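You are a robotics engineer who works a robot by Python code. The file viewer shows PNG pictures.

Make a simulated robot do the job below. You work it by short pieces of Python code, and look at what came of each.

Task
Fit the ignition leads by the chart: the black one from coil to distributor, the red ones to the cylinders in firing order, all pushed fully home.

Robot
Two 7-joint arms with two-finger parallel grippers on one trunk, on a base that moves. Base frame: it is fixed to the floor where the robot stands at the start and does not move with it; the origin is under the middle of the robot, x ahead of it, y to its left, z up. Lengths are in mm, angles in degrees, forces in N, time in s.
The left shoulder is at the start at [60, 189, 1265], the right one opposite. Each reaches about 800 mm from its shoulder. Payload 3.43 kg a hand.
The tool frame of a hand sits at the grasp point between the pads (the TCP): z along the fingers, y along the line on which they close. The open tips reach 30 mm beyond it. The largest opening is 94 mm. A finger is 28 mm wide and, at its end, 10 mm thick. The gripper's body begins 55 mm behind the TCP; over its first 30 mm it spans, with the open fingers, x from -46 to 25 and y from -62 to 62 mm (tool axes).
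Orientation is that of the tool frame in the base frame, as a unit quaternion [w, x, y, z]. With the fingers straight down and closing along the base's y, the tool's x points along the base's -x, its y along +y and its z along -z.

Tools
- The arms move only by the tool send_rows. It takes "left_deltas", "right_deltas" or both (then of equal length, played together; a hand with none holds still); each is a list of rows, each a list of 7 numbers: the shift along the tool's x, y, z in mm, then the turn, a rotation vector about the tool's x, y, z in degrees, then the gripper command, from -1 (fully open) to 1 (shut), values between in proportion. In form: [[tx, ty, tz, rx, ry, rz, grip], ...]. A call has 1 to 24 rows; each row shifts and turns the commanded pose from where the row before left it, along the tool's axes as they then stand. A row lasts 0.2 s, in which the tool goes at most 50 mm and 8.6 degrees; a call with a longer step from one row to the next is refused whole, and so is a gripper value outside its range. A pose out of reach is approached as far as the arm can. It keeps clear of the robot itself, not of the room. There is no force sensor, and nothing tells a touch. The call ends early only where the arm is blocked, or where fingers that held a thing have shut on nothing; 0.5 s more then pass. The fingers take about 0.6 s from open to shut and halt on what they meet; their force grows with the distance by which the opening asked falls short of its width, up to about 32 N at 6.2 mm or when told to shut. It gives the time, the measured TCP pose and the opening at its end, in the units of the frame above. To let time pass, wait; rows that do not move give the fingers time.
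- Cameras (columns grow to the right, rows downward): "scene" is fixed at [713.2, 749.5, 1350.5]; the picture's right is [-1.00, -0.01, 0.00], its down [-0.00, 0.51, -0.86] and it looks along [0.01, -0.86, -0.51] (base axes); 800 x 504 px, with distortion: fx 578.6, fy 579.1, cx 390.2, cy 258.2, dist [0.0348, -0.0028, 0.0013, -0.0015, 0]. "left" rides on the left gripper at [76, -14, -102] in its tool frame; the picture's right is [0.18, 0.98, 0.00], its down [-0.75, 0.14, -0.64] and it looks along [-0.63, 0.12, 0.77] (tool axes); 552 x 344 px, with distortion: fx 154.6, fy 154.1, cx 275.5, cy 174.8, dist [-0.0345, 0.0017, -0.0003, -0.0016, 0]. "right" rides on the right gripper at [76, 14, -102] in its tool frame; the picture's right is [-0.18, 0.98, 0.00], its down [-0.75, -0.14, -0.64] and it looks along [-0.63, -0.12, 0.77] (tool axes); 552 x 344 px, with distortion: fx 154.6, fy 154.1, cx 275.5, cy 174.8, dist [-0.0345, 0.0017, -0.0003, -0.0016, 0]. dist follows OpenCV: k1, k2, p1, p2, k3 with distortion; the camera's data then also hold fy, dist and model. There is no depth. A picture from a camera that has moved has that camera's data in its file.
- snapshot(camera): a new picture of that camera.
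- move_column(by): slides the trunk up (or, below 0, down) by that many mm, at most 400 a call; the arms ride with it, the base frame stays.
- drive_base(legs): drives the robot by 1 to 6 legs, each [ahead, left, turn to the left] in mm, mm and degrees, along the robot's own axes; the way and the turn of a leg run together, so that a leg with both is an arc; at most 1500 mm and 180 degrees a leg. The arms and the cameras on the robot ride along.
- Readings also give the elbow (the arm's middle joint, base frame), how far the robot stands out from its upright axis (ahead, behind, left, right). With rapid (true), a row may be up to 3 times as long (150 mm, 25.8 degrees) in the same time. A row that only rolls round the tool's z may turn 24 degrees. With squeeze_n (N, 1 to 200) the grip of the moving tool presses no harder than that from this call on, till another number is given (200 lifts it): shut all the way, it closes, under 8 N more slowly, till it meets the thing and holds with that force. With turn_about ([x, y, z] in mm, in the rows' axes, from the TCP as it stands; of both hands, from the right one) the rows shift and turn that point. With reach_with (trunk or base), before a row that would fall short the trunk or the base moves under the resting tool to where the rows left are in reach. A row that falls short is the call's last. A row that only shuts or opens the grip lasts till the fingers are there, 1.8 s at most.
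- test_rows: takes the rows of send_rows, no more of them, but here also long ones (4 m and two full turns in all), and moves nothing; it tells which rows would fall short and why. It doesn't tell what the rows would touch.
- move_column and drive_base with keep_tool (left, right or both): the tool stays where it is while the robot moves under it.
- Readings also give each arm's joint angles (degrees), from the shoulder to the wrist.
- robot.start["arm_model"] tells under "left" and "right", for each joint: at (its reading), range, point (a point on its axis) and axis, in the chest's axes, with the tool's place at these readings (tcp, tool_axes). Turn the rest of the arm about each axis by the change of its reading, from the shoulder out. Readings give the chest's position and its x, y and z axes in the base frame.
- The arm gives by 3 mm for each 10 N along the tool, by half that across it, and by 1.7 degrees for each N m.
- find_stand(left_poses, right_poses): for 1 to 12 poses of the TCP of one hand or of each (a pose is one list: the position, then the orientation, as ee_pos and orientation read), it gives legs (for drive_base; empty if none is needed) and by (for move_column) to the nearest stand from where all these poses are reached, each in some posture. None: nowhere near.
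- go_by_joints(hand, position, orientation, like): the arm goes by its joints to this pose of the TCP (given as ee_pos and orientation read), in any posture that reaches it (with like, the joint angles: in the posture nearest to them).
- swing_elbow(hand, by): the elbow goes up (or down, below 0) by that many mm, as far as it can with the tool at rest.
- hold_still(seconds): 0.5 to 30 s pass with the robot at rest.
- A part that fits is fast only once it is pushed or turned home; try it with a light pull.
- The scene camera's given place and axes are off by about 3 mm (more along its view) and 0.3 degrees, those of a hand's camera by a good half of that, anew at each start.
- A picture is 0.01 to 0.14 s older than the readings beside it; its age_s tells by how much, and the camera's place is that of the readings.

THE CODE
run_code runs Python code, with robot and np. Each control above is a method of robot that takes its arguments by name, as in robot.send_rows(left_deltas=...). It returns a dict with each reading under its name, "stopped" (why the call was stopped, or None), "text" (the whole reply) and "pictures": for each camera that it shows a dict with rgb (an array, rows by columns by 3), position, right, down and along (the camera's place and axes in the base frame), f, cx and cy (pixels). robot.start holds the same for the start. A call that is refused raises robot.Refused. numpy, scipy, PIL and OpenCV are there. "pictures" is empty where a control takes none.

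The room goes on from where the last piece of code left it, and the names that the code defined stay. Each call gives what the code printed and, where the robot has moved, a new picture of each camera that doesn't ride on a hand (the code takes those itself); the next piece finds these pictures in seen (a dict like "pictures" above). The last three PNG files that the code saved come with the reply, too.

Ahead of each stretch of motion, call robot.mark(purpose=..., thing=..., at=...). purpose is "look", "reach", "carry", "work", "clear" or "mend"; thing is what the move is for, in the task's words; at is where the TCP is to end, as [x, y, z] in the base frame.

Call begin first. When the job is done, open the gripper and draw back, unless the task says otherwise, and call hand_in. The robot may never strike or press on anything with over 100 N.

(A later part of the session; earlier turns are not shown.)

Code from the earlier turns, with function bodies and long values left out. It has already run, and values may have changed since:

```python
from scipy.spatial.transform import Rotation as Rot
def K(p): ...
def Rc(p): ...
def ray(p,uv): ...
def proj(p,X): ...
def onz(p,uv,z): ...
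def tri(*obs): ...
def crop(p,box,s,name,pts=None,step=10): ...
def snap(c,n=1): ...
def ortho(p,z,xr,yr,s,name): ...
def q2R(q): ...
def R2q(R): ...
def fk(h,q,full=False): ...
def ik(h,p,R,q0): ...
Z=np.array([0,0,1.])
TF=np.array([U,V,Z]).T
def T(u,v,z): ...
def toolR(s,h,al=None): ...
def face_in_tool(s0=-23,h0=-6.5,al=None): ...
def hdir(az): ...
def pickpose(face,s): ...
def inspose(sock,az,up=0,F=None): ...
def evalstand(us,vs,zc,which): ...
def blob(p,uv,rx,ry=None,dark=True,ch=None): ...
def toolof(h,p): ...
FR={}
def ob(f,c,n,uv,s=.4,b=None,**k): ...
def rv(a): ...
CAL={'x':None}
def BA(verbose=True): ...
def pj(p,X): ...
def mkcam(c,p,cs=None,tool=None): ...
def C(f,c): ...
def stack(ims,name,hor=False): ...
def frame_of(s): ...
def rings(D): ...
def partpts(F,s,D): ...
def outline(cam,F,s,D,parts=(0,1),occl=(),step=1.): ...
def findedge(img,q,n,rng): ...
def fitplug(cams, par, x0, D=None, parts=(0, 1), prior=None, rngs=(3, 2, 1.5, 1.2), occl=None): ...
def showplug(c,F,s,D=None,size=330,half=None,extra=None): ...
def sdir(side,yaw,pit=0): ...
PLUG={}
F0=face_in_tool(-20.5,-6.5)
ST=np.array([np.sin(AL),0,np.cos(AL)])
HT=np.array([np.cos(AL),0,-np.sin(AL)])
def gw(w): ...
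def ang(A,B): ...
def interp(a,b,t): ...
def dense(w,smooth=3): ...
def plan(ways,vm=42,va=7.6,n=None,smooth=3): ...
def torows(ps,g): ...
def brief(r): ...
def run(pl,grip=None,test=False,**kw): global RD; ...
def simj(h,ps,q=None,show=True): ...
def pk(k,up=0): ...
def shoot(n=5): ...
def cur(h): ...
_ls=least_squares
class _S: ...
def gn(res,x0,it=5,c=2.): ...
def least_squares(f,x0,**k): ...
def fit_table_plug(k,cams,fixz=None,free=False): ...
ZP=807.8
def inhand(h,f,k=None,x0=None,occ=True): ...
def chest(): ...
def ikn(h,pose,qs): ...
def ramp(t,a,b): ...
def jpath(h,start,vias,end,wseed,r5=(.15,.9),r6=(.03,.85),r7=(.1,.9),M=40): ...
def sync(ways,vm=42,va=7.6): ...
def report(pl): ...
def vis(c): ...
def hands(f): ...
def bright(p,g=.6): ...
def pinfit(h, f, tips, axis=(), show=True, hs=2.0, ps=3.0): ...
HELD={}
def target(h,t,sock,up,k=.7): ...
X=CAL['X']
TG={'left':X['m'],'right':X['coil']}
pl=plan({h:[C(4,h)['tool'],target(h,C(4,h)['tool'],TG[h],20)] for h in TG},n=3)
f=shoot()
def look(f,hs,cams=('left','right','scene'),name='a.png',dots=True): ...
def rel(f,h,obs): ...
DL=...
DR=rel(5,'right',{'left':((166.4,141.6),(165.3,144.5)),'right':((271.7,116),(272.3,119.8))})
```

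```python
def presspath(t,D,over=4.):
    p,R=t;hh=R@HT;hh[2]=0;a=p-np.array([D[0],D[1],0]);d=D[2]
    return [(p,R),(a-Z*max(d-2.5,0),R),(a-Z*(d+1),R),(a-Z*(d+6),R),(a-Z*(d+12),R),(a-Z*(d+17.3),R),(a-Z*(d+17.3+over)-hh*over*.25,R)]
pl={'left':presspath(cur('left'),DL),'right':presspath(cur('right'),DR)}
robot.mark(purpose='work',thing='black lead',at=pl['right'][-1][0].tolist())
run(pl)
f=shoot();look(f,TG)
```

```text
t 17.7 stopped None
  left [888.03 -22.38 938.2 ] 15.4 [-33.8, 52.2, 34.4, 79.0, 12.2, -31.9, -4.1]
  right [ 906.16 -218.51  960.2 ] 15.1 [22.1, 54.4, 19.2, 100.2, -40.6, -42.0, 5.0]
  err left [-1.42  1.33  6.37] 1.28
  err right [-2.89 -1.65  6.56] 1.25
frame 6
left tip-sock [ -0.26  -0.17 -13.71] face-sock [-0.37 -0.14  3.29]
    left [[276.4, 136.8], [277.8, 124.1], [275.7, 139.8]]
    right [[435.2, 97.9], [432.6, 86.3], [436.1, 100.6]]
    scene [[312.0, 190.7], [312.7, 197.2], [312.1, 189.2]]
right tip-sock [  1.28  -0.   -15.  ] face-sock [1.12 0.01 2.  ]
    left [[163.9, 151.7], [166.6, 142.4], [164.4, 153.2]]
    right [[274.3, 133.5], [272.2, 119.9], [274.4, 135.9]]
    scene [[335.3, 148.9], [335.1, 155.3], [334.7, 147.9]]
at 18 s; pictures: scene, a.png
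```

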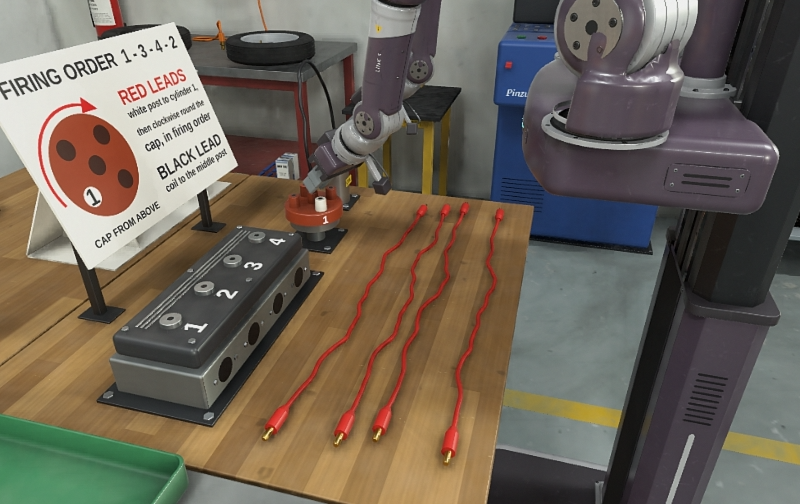

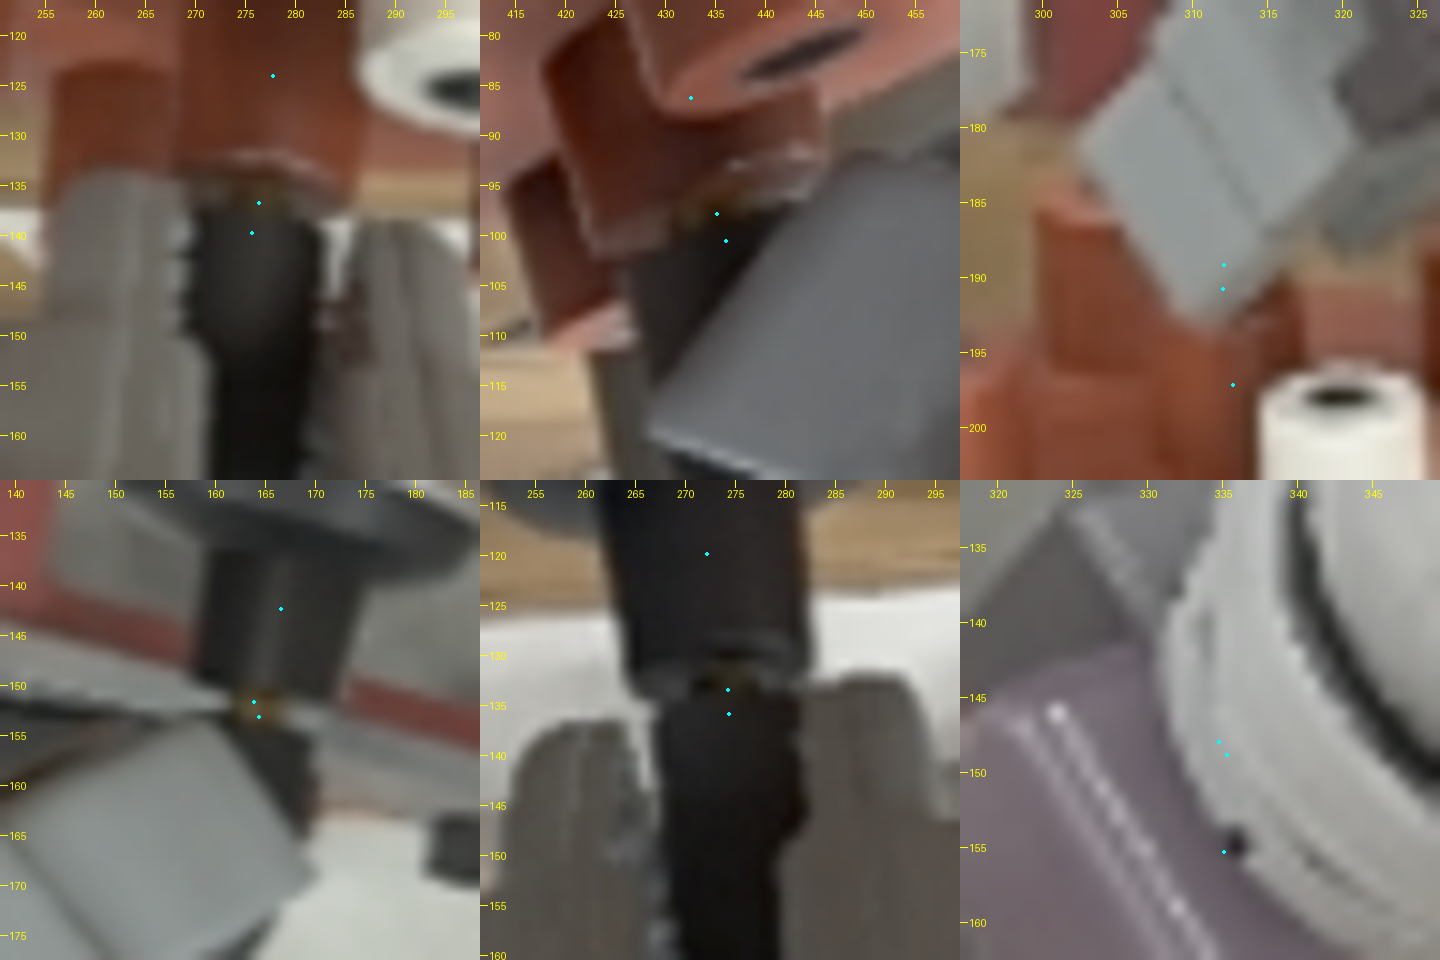

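```python
CMD={h:pl[h][-1] for h in pl}
for h in pl: print(h,'rot err tool',np.degrees(Rot.from_matrix(CMD[h][1].T@cur(h)[1]).as_rotvec()))
def nudge(t,dz=0,dh=0,ry=0,dy=0):
    p,R=t;hh=R@HT;hh[2]=0;hh/=np.linalg.norm(hh);F=F0+8*ST;R2=R@rv([0,ry,0]);return p+R@F+Z*dz+hh*dh+R[:,1]*dy-R2@F,R2
pl2={}
for h in pl:
    e=np.degrees(Rot.from_matrix(CMD[h][1].T@cur(h)[1]).as_rotvec())[1]
    pl2[h]=[CMD[h],nudge(CMD[h],-2,-.3,-e*.6),nudge(CMD[h],-4,-.6,-e)]
robot.mark(purpose='work',thing='black lead',at=pl2['right'][-1][0].tolist())
run(pl2);CMD={h:pl2[h][-1] for h in pl2}
f=shoot();look(f,TG,dots=False)
```

```text
left rot err tool [-0.07 -1.27 -0.16]
right rot err tool [ 0.18 -1.23 -0.16]
t 18.5 stopped None
  left [890.36 -21.43 934.8 ] 15.4 [-33.6, 52.9, 33.8, 78.3, 12.2, -30.1, -4.1]
  right [ 907.67 -217.58  956.5 ] 15.1 [21.8, 54.9, 18.6, 99.6, -41.3, -40.1, 6.3]
  err left [-2.02  1.93  6.03] 1.49
  err right [-3.15 -1.28  7.8 ] 1.05
frame 7
left tip-sock [ -0.38   0.03 -17.97] face-sock [-0.19 -0.03 -0.97]
    left [[275.6, 140.8], [277.8, 124.1], [275.7, 139.8]]
    right [[435.2, 100.4], [431.7, 85.3], [435.2, 99.5]]
    scene [[312.0, 190.7], [312.9, 199.2], [312.2, 191.2]]
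right tip-sock [  1.2    0.61 -17.84] face-sock [ 1.46  0.66 -0.84]
    left [[163.0, 155.3], [166.4, 144.2], [164.3, 155.0]]
    right [[274.0, 136.2], [272.2, 119.9], [274.4, 135.9]]
    scene [[335.3, 148.9], [335.1, 156.6], [334.6, 149.3]]
at 18 s; pictures: scene, a.png
```

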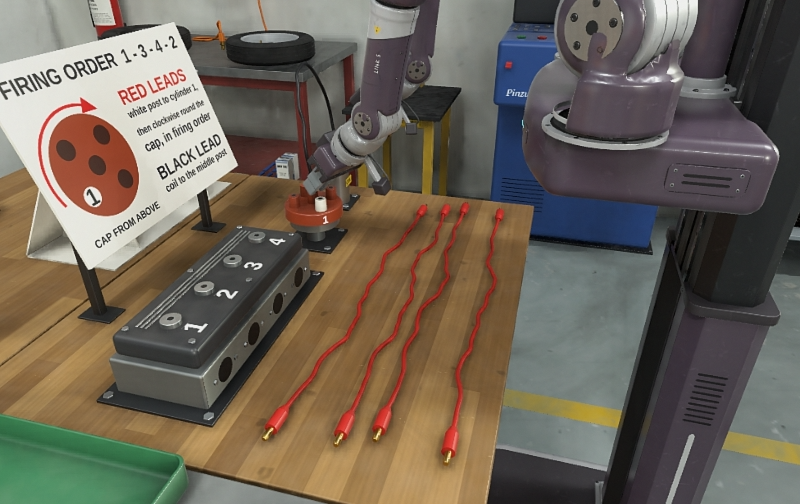

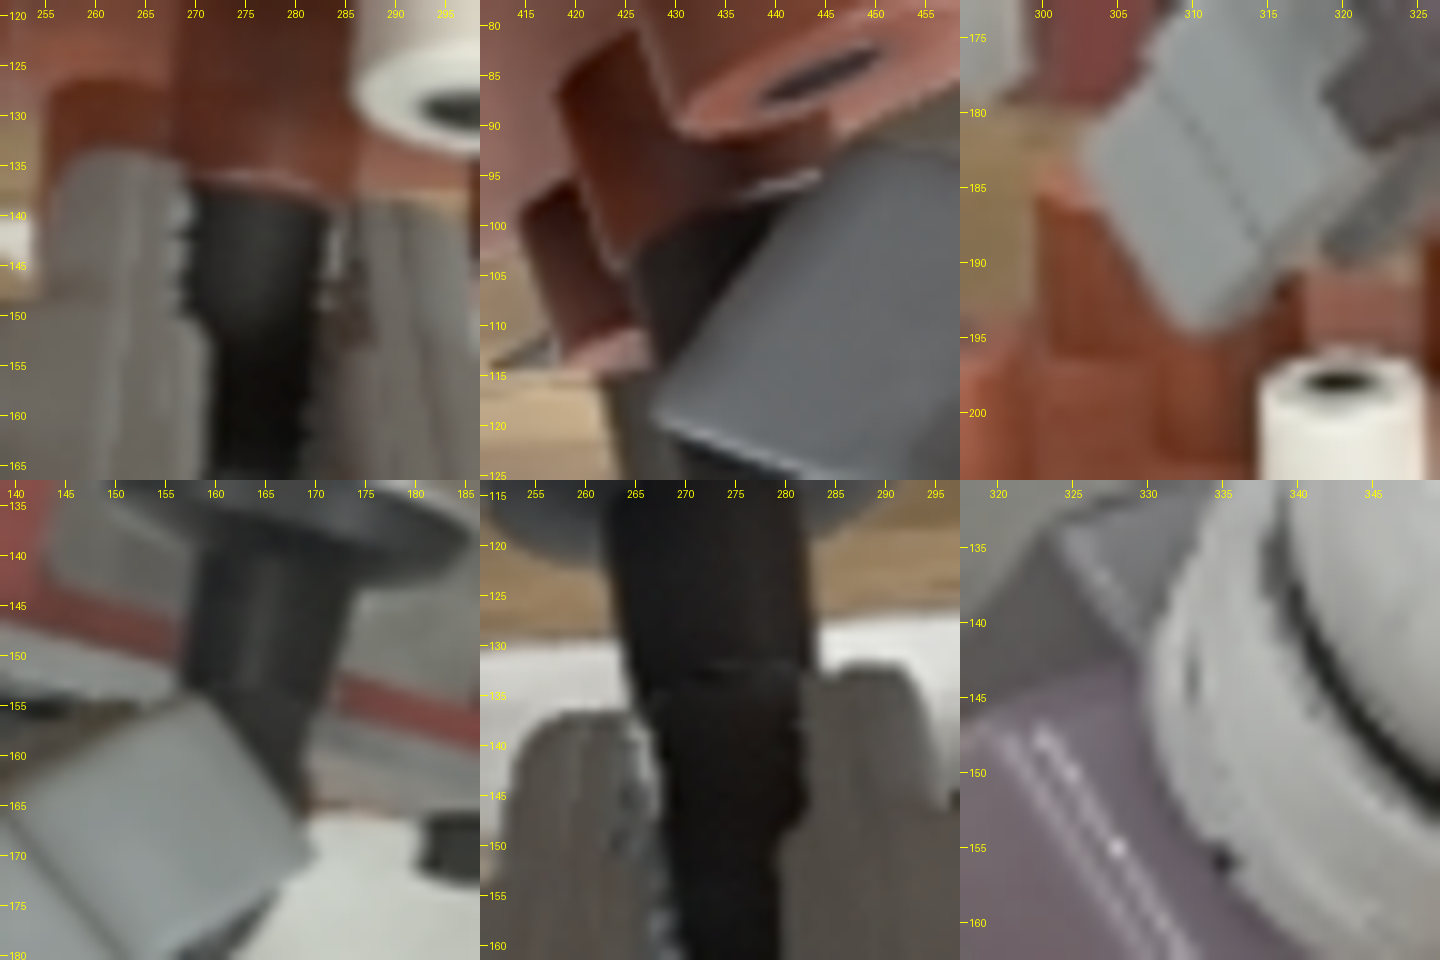

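```python
pl2={h:[CMD[h],nudge(CMD[h],6,1.4,-1.),nudge(CMD[h],9.7,1.7,-1.25)] for h in CMD}
robot.mark(purpose='work',thing='black lead',at=pl2['right'][-1][0].tolist())
run(pl2);CMD={h:pl2[h][-1] for h in pl2}
f=shoot();look(f,TG,dots=False)
crop(FR[f]['left'],(0,0,552,344),2,'b.png',step=20);crop(FR[f]['right'],(0,0,552,344),2,'c.png',step=20)
```

```text
t 19.1 stopped None
  left [890.43 -21.31 934.9 ] 15.4 [-33.8, 51.7, 34.5, 79.5, 11.8, -31.0, -3.6]
  right [ 907.82 -217.74  956.5 ] 15.5 [21.9, 53.9, 19.1, 100.7, -41.1, -40.6, 5.8]
  err left [ 0.42  1.11 -2.89] 0.35
  err right [-0.13 -0.79 -1.5 ] 0.42
frame 8
left tip-sock [ -0.34   0.32 -17.75] face-sock [-0.13  0.25 -0.75]
    left [[275.4, 140.6], [277.8, 124.1], [275.7, 139.8]]
    right [[435.2, 99.8], [431.8, 84.9], [435.4, 99.1]]
    scene [[312.0, 190.7], [312.8, 199.2], [312.1, 191.2]]
right tip-sock [  1.56   0.67 -18.04] face-sock [ 1.88  0.65 -1.04]
    left [[162.7, 155.1], [166.4, 143.9], [164.3, 154.7]]
    right [[274.1, 136.3], [272.2, 119.9], [274.4, 135.9]]
    scene [[335.3, 148.9], [335.0, 156.7], [334.4, 149.4]]
at 19 s; pictures: scene, a.png, b.png, c.png
```

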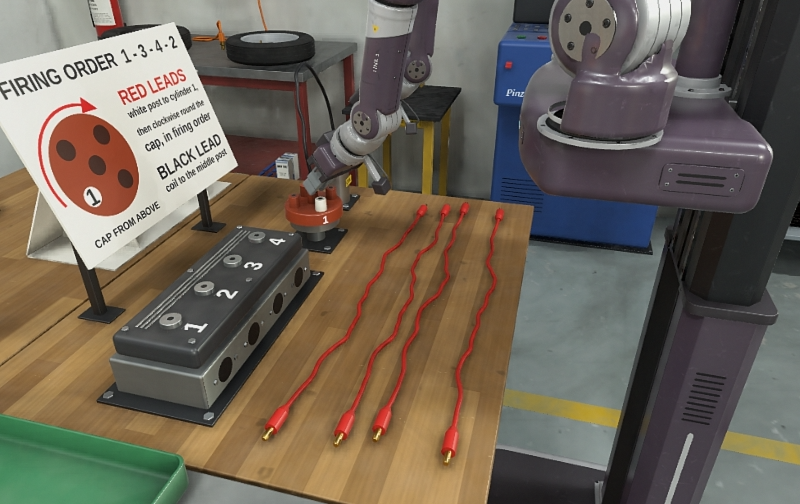

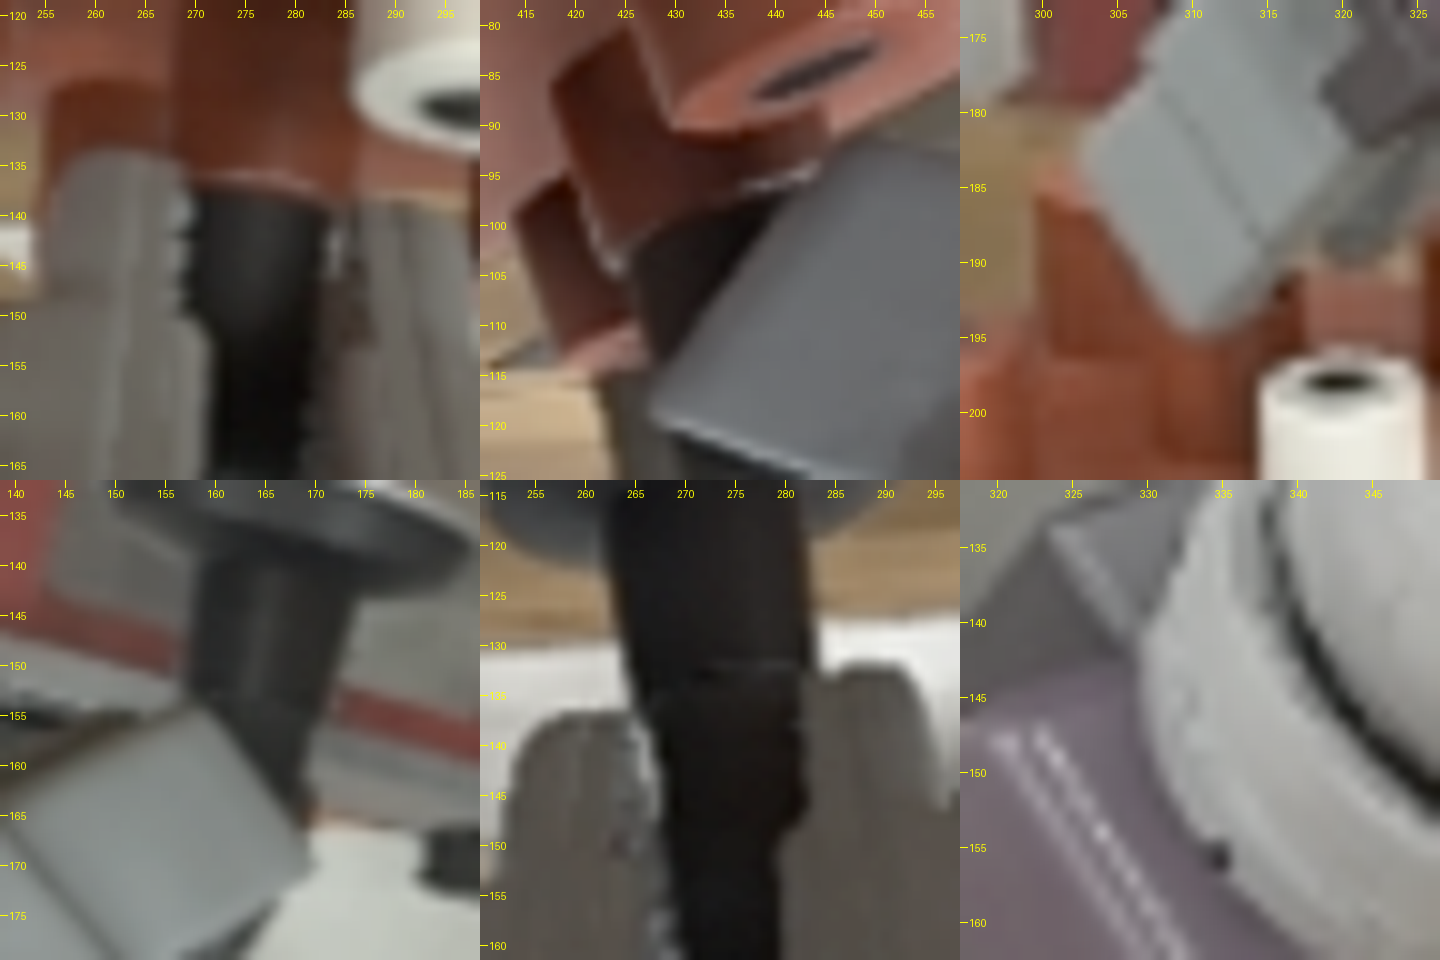

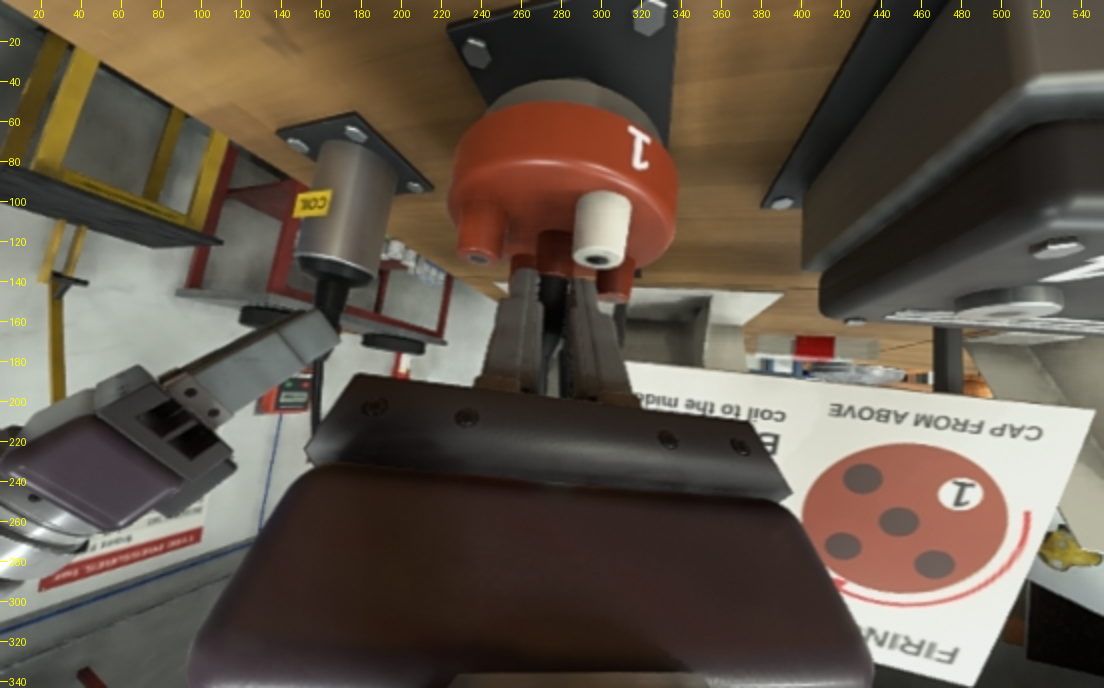

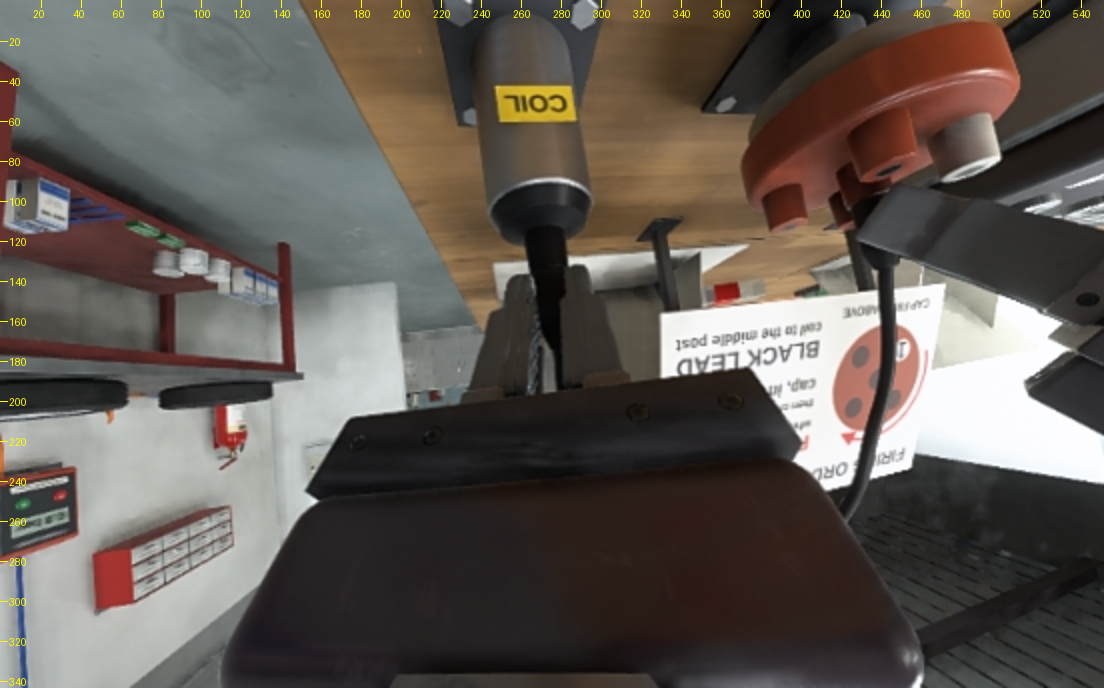

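```python
ims=[]
for k,cs_ in {'DL':[(0,'scene'),(1,'left'),(1,'right')],'DR':[(1,'right'),(1,'left')],'CL':[(0,'scene'),(1,'left'),(1,'right')],'CR':[(1,'right'),(1,'left')],'BL':[(0,'scene'),(1,'left'),(1,'right')],'AL':[(0,'scene')]}.items():
    x,im=fit_table_plug(k,[C(*a) for a in cs_],fixz=True);PLUG[k]=x[:4]
def backoff(t):
    return [t,nudge(t,-1.7),nudge(t,-1.7),nudge(t,8,10),nudge(t,25,35)]
def toreach(k,starts):
    ways={}
    for h in starts:
        t=starts[h];f0=t[0]+t[1]@F0;hh=t[1]@HT;e=pk(k+h[0].upper(),35);f1=e[0]+e[1]@F0
        v1=f0+hh*35+Z*14;a=v1@TF;b=f1@TF
        ways[h]=jpath(h,t,[(.1,v1),(.45,T(min(800,(a[0]+b[0])/2),a[1]+(b[1]-a[1])*.5,950)),(.85,T(b[0]+3,b[1]-(b[1]-a[1])*.03,885))],e,[-85,47,0],r5=(.1,.8),r6=(.15,.95),r7=(.1,.9))
    return sync(ways)
bo={h:backoff(CMD[h]) for h in CMD}
pl=toreach('D',{h:bo[h][-1] for h in bo});report(pl)
full={h:bo[h]+pl[h][1:] for h in pl};run(full,test=True)
for h in pl: simj(h,full[h])
```

```text
DL [770.66 457.68 807.8   -2.97   0.01] [0.16 0.28 0.01 0.47 0.05] 0.6
DR [ 732.16 -218.18  807.8    -0.84   -0.  ] [0.32 0.91 0.01 0.96 0.05] 1.01
CL [684.78 443.94 807.8    0.6    0.01] [0.14 0.27 0.01 0.44 0.05] 0.82
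CR [ 684.   -227.6   807.8    -1.43   -0.  ] [0.2  0.46 0.01 0.64 0.05] 0.83
BL [642.17 423.92 807.8    0.22   0.01] [0.17 0.34 0.01 0.48 0.05] 0.97
AL [552.73 435.95 807.8    2.34   0.  ] [0.15 0.31 0.01 0.47 0.05] 0.64
left [-35.  43.  38.  89.  13. -35.  -3.] [  4.  59.  41.  79. -96.  46.  -1.] 0.01
right [ 25.  45.  24. 107. -43. -43.   3.] [-16.  66.  27.  93. -79.  45.   8.] 0.01
l face[879. -19. 930.] pin[ 0. -0. -1.] cam[737.  32. 982.] | r face[ 899. -219.  951.] pin[ 0.  0. -1.] cam[ 749. -245. 1000.] | back 203 wr 316
l face[861. -14. 938.] pin[-0.  0. -1.] cam[721.  39. 994.] | r face[ 880. -225.  960.] pin[ 0.  0. -1.] cam[ 731. -247. 1011.] | back 214 wr 323
l face[836.  18. 946.] pin[-0.1  0.1 -1. ] cam[ 701.   74. 1011.] | r face[ 850. -228.  963.] pin[-0.  0. -1.] cam[ 703. -249. 1022.] | back 247 wr 357
l face[825.  60. 947.] pin[-0.1  0.1 -1. ] cam[ 697.  118. 1025.] | r face[ 836. -227.  962.] pin[-0.1 -0.  -1. ] cam[ 694. -253. 1030.] | back 284 wr 394
l face[817. 103. 949.] pin[-0.2  0.2 -1. ] cam[ 697.  161. 1037.] | r face[ 826. -226.  959.] pin[-0.2 -0.1 -1. ] cam[ 690. -257. 1038.] | back 321 wr 427
l face[811. 147. 949.] pin[-0.2  0.2 -0.9] cam[ 698.  203. 1049.] | r face[ 817. -225.  957.] pin[-0.2 -0.1 -1. ] cam[ 689. -260. 1046.] | back 359 wr 457
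l face[805. 189. 950.] pin[-0.3  0.3 -0.9] cam[ 702.  244. 1059.] | r face[ 808. -224.  953.] pin[-0.3 -0.2 -0.9] cam[ 690. -263. 1054.] | back 393 wr 478
l face[801. 222. 950.] pin[-0.3  0.4 -0.9] cam[ 707.  275. 1068.] | r face[ 800. -223.  950.] pin[-0.3 -0.3 -0.9] cam[ 693. -263. 1062.] | back 418 wr 486
l face[797. 248. 949.] pin[-0.3  0.5 -0.8] cam[ 713.  299. 1075.] | r face[ 792. -223.  947.] pin[-0.4 -0.4 -0.8] cam[ 696. -262. 1068.] | back 436 wr 484
l face[794. 274. 947.] pin[-0.2  0.6 -0.8] cam[ 719.  320. 1080.] | r face[ 785. -222.  943.] pin[-0.4 -0.5 -0.8] cam[ 699. -259. 1073.] | back 454 wr 477
l face[790. 299. 942.] pin[-0.2  0.7 -0.7] cam[ 725.  339. 1083.] | r face[ 777. -222.  939.] pin[-0.4 -0.6 -0.7] cam[ 702. -255. 1076.] | back 473 wr 467
l face[788. 324. 937.] pin[-0.2  0.8 -0.6] cam[ 731.  355. 1084.] | r face[ 770. -221.  933.] pin[-0.4 -0.6 -0.7] cam[ 705. -249. 1077.] | back 492 wr 455
l face[785. 350. 931.] pin[-0.1  0.8 -0.5] cam[ 737.  370. 1082.] | r face[ 762. -221.  927.] pin[-0.4 -0.7 -0.6] cam[ 709. -242. 1076.] | back 511 wr 440
l face[782. 374. 923.] pin[-0.1  0.9 -0.4] cam[ 742.  383. 1078.] | r face[ 755. -220.  920.] pin[-0.3 -0.8 -0.5] cam[ 712. -232. 1074.] | back 530 wr 424
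l face[780. 396. 915.] pin[-0.1  0.9 -0.3] cam[ 746.  394. 1071.] | r face[ 748. -220.  913.] pin[-0.3 -0.9 -0.4] cam[ 715. -222. 1069.] | back 548 wr 407
l face[777. 416. 905.] pin[-0.   1.  -0.3] cam[ 750.  403. 1063.] | r face[ 743. -219.  904.] pin[-0.2 -0.9 -0.3] cam[ 717. -210. 1062.] | back 564 wr 389
l face[775. 433. 895.] pin[ 0.   1.  -0.2] cam[ 752.  408. 1052.] | r face[ 738. -219.  895.] pin[-0.2 -1.  -0.2] cam[ 718. -198. 1052.] | back 579 wr 370
l face[773. 446. 882.] pin[ 0.   1.  -0.1] cam[ 753.  407. 1036.] | r face[ 735. -218.  882.] pin[-0.1 -1.  -0.1] cam[ 719. -182. 1037.] | back 590 wr 344
l face[772. 455. 862.] pin[ 0.1  1.  -0. ] cam[ 755.  403. 1012.] | r face[ 733. -218.  862.] pin[-0. -1. -0.] cam[ 719. -167. 1012.] | back 598 wr 319
l face[771. 458. 843.] pin[0.1 1.  0. ] cam[755. 404. 993.] | r face[ 732. -218.  843.] pin[-0. -1. -0.] cam[ 719. -165.  993.] | back 601 wr 318
23 every row is in reach
left [889. -23. 935.] [-34.  52.  34.  79.  13. -31.  -5.] 0.0
left [889. -23. 935.] [-34.  52.  34.  79.  13. -31.  -5.] 0.0
left [880. -19. 945.] [-34.  49.  35.  83.  13. -32.  -4.] 0.0
left [857.  -9. 962.] [-35.  43.  38.  89.  13. -35.  -3.] 0.0
left [840.  -4. 971.] [-36.  39.  39.  93.  13. -35.  -3.] 0.0
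left [816.  28. 980.] [-32.  33.  40. 100.   7. -34.  -3.] 0.0
left [808.  69. 983.] [-26.  30.  40. 105.  -2. -30.  -3.] 0.0
left [803. 111. 986.] [-19.  28.  39. 108. -11. -25.  -3.] 0.0
left [799. 152. 988.] [-12.  27.  36. 111. -20. -20.  -3.] 0.0
left [796. 192. 989.] [ -6.  28.  33. 112. -29. -14.  -5.] 0.0
left [793. 222. 990.] [ -2.  28.  31. 112. -34.  -9.  -9.] 0.0
left [791. 245. 989.] [ -0.  27.  33. 110. -37.  -3. -14.] 0.0
left [789. 268. 986.] [  1.  24.  39. 104. -43.   3. -16.] 0.1
left [787. 290. 982.] [  2.  23.  44.  99. -50.   8. -16.] 0.0
left [785. 312. 976.] [  3.  22.  48.  95. -57.  13. -15.] 0.0
left [782. 334. 968.] [  4.  23.  51.  91. -64.  18. -15.] 0.0
left [780. 355. 959.] [  5.  24.  54.  87. -70.  22. -14.] 0.0
left [778. 374. 949.] [  5.  26.  57.  84. -77.  26. -14.] 0.0
left [775. 391. 937.] [  6.  29.  59.  80. -82.  31. -13.] 0.0
left [773. 406. 925.] [  6.  32.  61.  77. -87.  35. -12.] 0.0
left [771. 416. 910.] [  5.  38.  61.  72. -89.  40. -11.] 0.0
left [770. 423. 887.] [  4.  45.  61.  67. -90.  45. -10.] 0.0
left [769. 425. 867.] [  4.  50.  60.  63. -91.  45.  -9.] 0.0
right [ 908. -217.  956.] [ 22.  54.  19. 101. -40. -41.   5.] 0.0
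right [ 908. -217.  956.] [ 22.  54.  19. 101. -40. -41.   5.] 0.0
right [ 898. -219.  966.] [ 23.  52.  20. 103. -41. -42.   5.] 0.0
right [ 874. -226.  983.] [ 25.  47.  21. 109. -42. -43.   3.] 0.0
right [ 856. -231.  992.] [ 27.  44.  22. 112. -42. -43.   3.] 0.0
right [ 828. -234.  996.] [ 30.  41.  23. 116. -44. -43.   3.] 0.0
right [ 816. -233.  996.] [ 30.  39.  22. 118. -47. -38.   3.] 0.0
right [ 809. -232.  995.] [ 29.  39.  21. 118. -50. -32.   3.] 0.0
right [ 802. -230.  994.] [ 27.  38.  19. 119. -52. -27.   3.] 0.0
right [ 797. -227.  992.] [ 25.  38.  18. 119. -55. -20.   3.] 0.0
right [ 791. -225.  990.] [ 22.  38.  17. 118. -57. -14.   2.] 0.0
right [ 786. -222.  987.] [ 20.  38.  17. 118. -57.  -8.   0.] 0.0
right [ 781. -219.  984.] [ 17.  37.  19. 116. -58.  -3.  -2.] 0.0
right [ 776. -215.  979.] [ 14.  35.  23. 112. -60.   3.  -2.] 0.1
right [ 770. -212.  973.] [ 11.  34.  27. 110. -63.   8.  -1.] 0.0
right [ 764. -208.  966.] [  7.  35.  29. 108. -66.  13.   1.] 0.0
right [ 758. -204.  957.] [  4.  36.  31. 106. -69.  18.   2.] 0.0
right [ 752. -200.  948.] [ -0.  38.  32. 104. -72.  23.   2.] 0.0
right [ 746. -197.  938.] [ -4.  41.  33. 102. -74.  28.   3.] 0.0
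right [ 741. -193.  926.] [ -8.  45.  34. 100. -76.  33.   4.] 0.0
right [ 737. -189.  910.] [-12.  50.  35.  96. -76.  39.   5.] 0.0
right [ 733. -186.  887.] [-15.  57.  35.  91. -77.  44.   5.] 0.0
right [ 733. -186.  867.] [-16.  62.  35.  87. -77.  45.   5.] 0.0
at 19 s; pictures: scene
```

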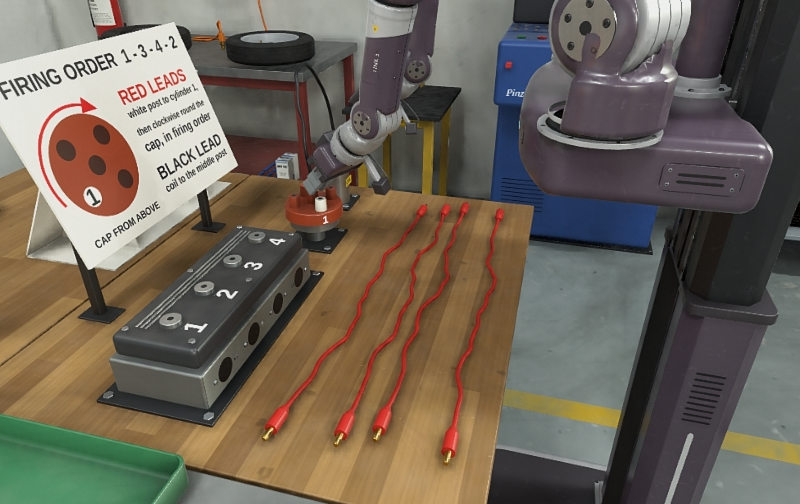

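```python
bo={h:[v[0],v[1],v[3],v[4]] for h,v in bo.items()}
robot.mark(purpose='clear',thing='black lead',at=bo['right'][-1][0].tolist())
g=[gw(25)]*3
bo={h:[v[0],v[1],v[1],v[2],v[3]] for h,v in bo.items()}
run(bo,{'left':gw(25),'right':gw(25)})
f=shoot(3);look(f,TG,dots=False,name='c.png')
robot.mark(purpose='reach',thing='red lead for cylinder 4',at=pl['right'][-1][0].tolist())
run(pl,{'left':gw(32),'right':gw(32)})
f=shoot()
def prepick(k,f):
    ims=[];out={}
    for h in('left','right'):
        kk=k+h[0].upper();print('before',PLUG[kk]);x,im=fit_table_plug(kk,[C(f,h)],fixz=True);ims.append(im.resize((im.width*2,im.height*2)))
        out[h]=[C(f,h)['tool'],pickpose(T(x[0],x[1],ZP),sdir(1 if h=='left' else -1,(x[3]+PLUG[kk][3])/2))]
        print('move',(out[h][1][0]-out[h][0][0])@TF)
    stack(ims,'a.png',True);return out
PP=prepick('D',f)
stack([crop(FR[f]['left'],(0,0,552,230),2,None,pj(C(f,'left'),vis(C(f,'left'))),step=20),crop(FR[f]['right'],(0,0,552,230),2,None,pj(C(f,'right'),vis(C(f,'right'))),step=20)],'b.png')
```

```text
t 21.1 stopped None
  left [856.48  -5.76 962.2 ] 25.6 [-34.7, 42.5, 38.6, 89.2, 11.7, -35.6, -2.5]
  right [ 872.57 -227.97  984.5 ] 25.3 [25.9, 46.6, 21.5, 108.7, -42.5, -43.5, 2.4]
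  err left [-1.61  1.92 -1.12] 0.3
  err right [-2.81 -1.63  1.12] 0.25
frame 9
left tip-sock [-34.04  15.82   9.07] face-sock [-33.86  15.74  26.07]
    left [[274.4, 129.0], [277.8, 124.1], [275.7, 139.8]]
    right [[407.5, 95.7], [447.6, 86.2], [450.9, 99.9]]
    scene [[312.0, 190.7], [325.3, 191.3], [324.7, 183.0]]
right tip-sock [-34.46  -9.56   9.76] face-sock [-34.3   -9.47  26.76]
    left [[178.5, 144.6], [153.4, 143.8], [151.3, 154.3]]
    right [[275.9, 124.0], [272.2, 119.9], [274.4, 135.9]]
    scene [[335.3, 148.9], [351.6, 144.3], [351.2, 136.8]]
t 26.1 stopped None
  left [771.74 427.28 865.3 ] 31.9 [4.5, 49.1, 63.8, 58.4, -89.3, 45.0, -11.5]
  right [ 729.15 -186.67  866.8 ] 32.2 [-15.8, 57.3, 43.8, 81.1, -75.4, 45.5, 3.0]
  err left [ 1.28  3.69 -2.61] 0.69
  err right [-3.15 -0.56  0.25] 0.19
frame 10
before [770.66 457.68 807.8   -2.97]
DL [769.49 459.16 807.8   -3.57  -0.  ] [0.14 0.23 0.01 0.46 0.05] 0.89
move [ -2.62  -2.2  -32.39]
before [ 732.16 -218.18  807.8    -0.84]
DR [ 731.41 -213.79  807.8    -3.64    0.  ] [0.2  0.32 0.01 0.55 0.05] 0.22
move [  3.19   4.93 -35.25]
at 26 s; pictures: scene, c.png, a.png, b.png
```

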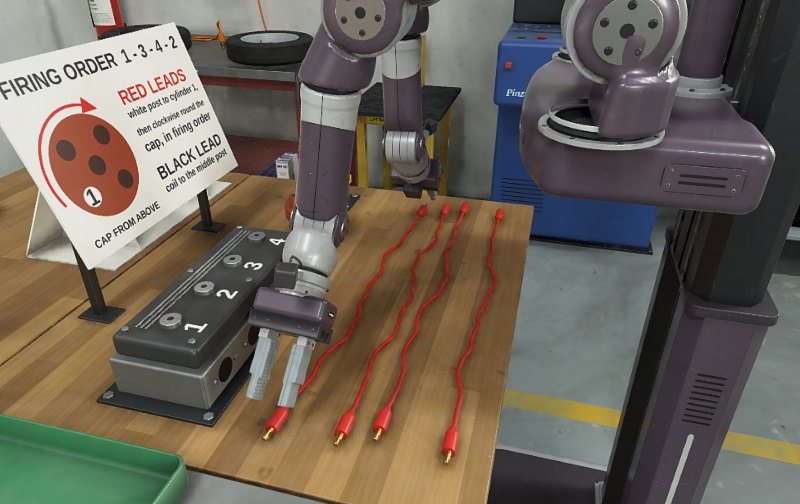

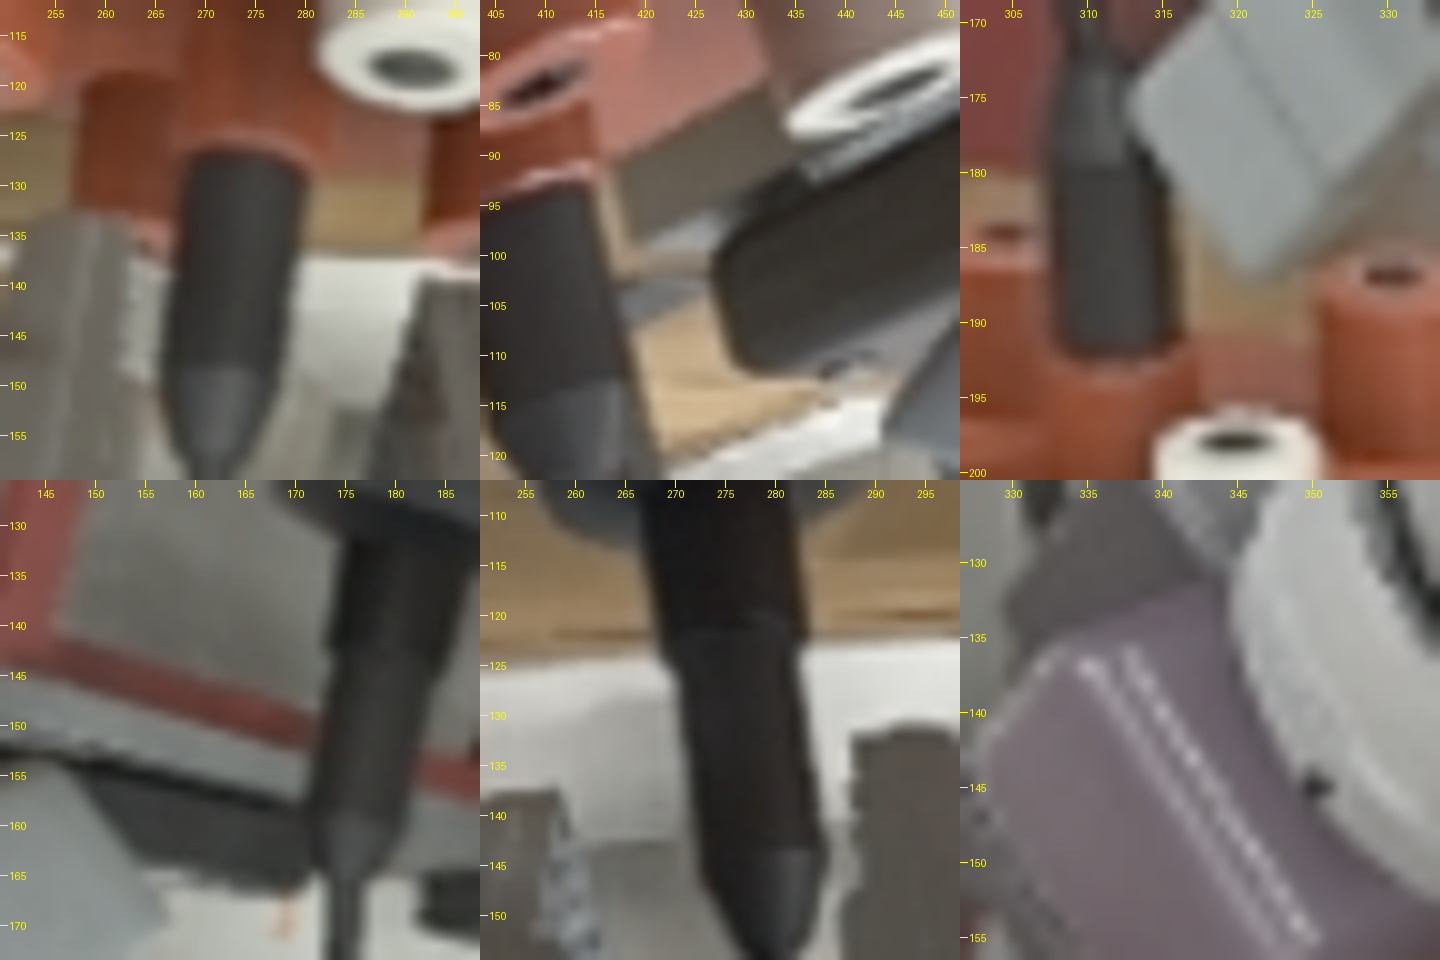

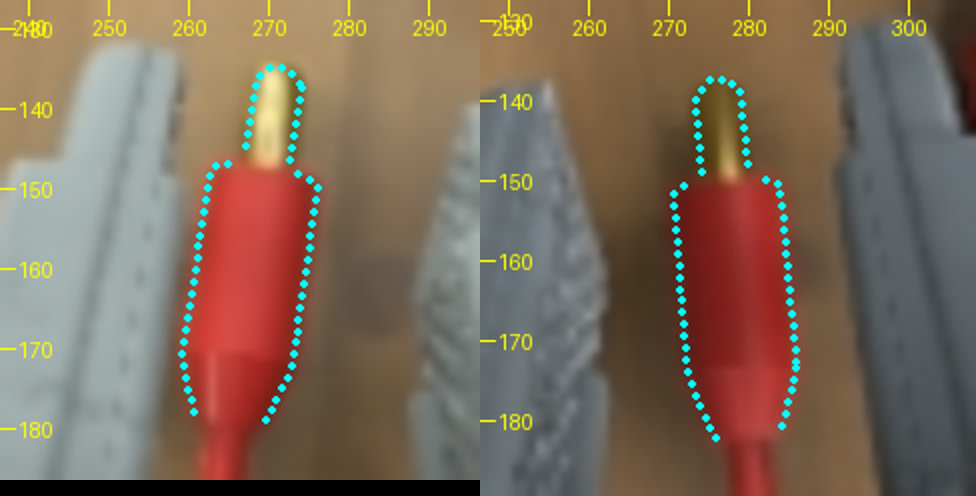

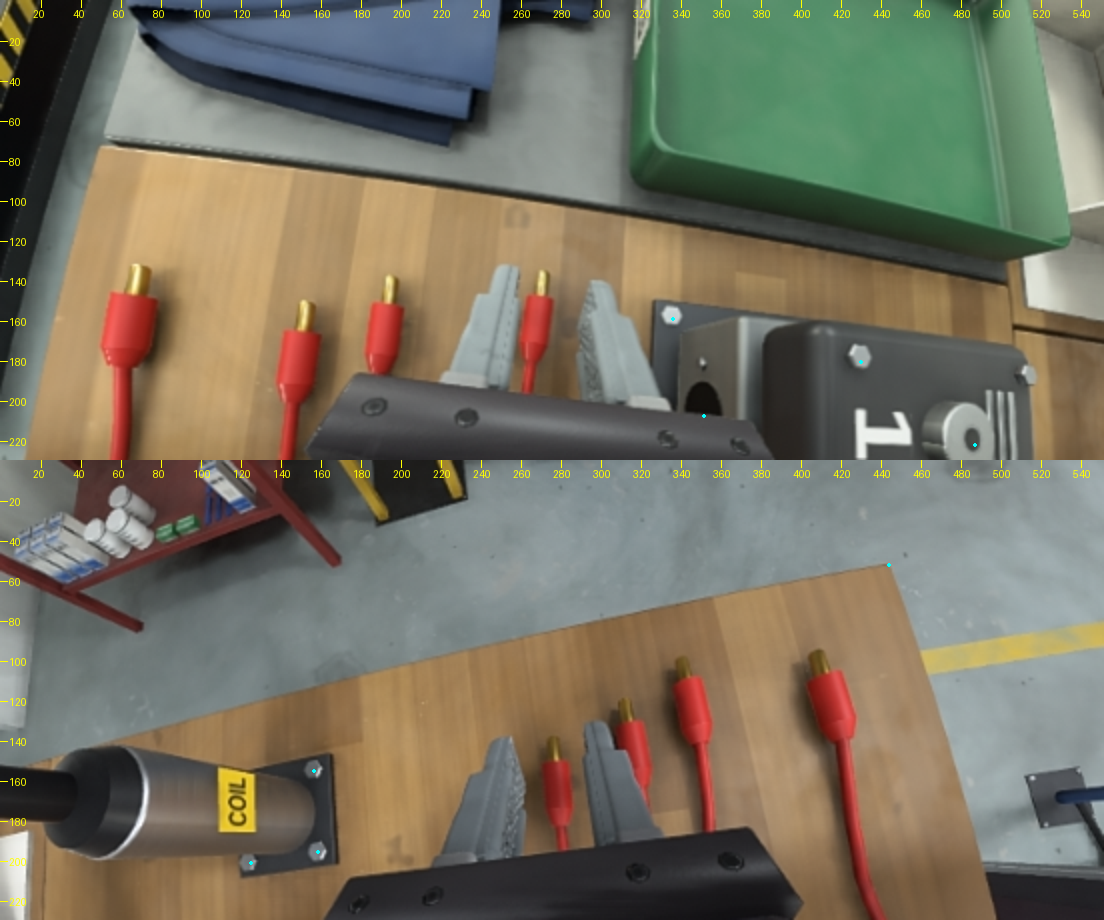

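```python
f=10
ob(f,'left','c1',(485.3,219),.25,(7.5,9));ob(f,'left','eb1',(335.3,157),.5,(8,8),dark=False);ob(f,'left','t1',(429.5,177.3),.7,(9,9),dark=False)
ob(f,'right','cb1',(156.5,154.3),.6,(6.5,6.5),dark=False);ob(f,'right','cb2',(158.5,195),.6,(6.5,6.5),dark=False);ob(f,'right','cb3',(124,200.3),.6,(6.5,6),dark=False)
BA()
PP=prepick('D',f)
ims=[]
for k in('AL','BL','CL','AR','BR'):
    print(PLUG[k]);x,im=fit_table_plug(k,[C(f,'left' if k[1]=='L' else 'right')],fixz=True)
```

```text
moved 10 right cb1 (156.5, 154.3) [158.81 155.34]
moved 10 right cb2 (158.5, 195) [159.6  196.12]
moved 10 right cb3 (124, 200.3) [124.1  201.11]
cost 43.78572133590468 185
{'scene': array([ 3.69,  0.75, -1.18,  0.23, -0.24,  0.27]), 'left': array([ 0.05, -0.84, -0.57,  0.14,  0.1 ,  0.14]), 'right': array([ 0.59,  0.62,  0.8 , -0.09, -0.12,  0.11])}
sd [1.18 0.98 1.05 0.06 0.07 0.07 0.31 0.32 0.37 0.09 0.07 0.07 0.35 0.37 0.43 0.11 0.08 0.08]
{(0, 'left'): array([-0.11,  0.07,  0.13,  0.02,  0.04,  0.03]), (1, 'left'): array([ 0.06,  0.74,  0.61,  0.05, -0.04,  0.05]), (1, 'right'): array([ 0.41, -0.15,  0.64, -0.04,  0.01,  0.01]), (2, 'left'): array([-0.11, -0.63, -1.12,  0.04,  0.03, -0.06]), (2, 'right'): array([-0.  ,  0.67, -0.42,  0.01, -0.04, -0.02]), (4, 'left'): array([-0.23,  0.68, -0.45, -0.01,  0.02, -0.03]), (4, 'right'): array([-0.2 , -0.24,  0.14,  0.08, -0.03, -0.  ]), (10, 'left'): array([ 0.08, -0.99,  0.07, -0.01, -0.01, -0.04]), (10, 'right'): array([ 0.24, -0.2 ,  0.22, -0.02, -0.01,  0.01])}
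a [938.25  -5.52 903.2 ] [0.46 0.39 0.45]
b [937.88 -58.83 903.51] [0.48 0.41 0.46]
c [884.23 -58.66 903.45] [0.41 0.39 0.43]
c1 [931.33 398.38 902.84] [0.56 0.48 0.53]
c2 [931.34 318.44 902.68] [0.49 0.42 0.48]
c3 [931.19 238.37 902.89] [0.46 0.39 0.49]
c4 [931.33 158.39 902.6 ] [0.44 0.43 0.47]
coil [ 929.81 -211.85  923.57] [0.71 0.52 0.53]
corner [ 502.21 -306.85  797.87] [0.82 0.98 0.94]
m [911.08 -32.01 903.4 ] [0.43 0.38 0.43]
w [884.47  -4.92 903.41] [0.4  0.37 0.42]
before [770.66 457.68 807.8   -2.97]
DL [769.93 458.19 807.8   -3.62  -0.  ] [0.15 0.23 0.01 0.46 0.05] 0.92
move [ -2.53  -2.23 -32.46]
before [ 732.16 -218.18  807.8    -0.84]
DR [ 731.7  -214.    807.8    -3.69    0.  ] [0.2  0.32 0.01 0.55 0.05] 0.23
move [  3.21   4.84 -35.47]
[552.73 435.95 807.8    2.34]
AL [551.64 435.98 807.8    1.78  -0.  ] [0.13 0.12 0.01 0.37 0.05] 0.72
[642.17 423.92 807.8    0.22]
BL [640.69 425.17 807.8    0.54   0.  ] [0.14 0.2  0.01 0.46 0.05] 0.93
[684.78 443.94 807.8    0.6 ]
CL [683.75 444.25 807.8    0.07  -0.  ] [0.13 0.19 0.01 0.41 0.05] 0.86
[ 569.35 -235.95  807.71    1.15]
AR [ 569.26 -236.86  807.8     1.33   -0.  ] [0.14 0.19 0.01 0.4  0.05] 0.28
[ 645.53 -247.25  807.57    0.09]
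BR [ 645.75 -248.42  807.8     0.07   -0.  ] [0.15 0.2  0.01 0.43 0.05] 0.38
at 26 s; pictures: a.png
```

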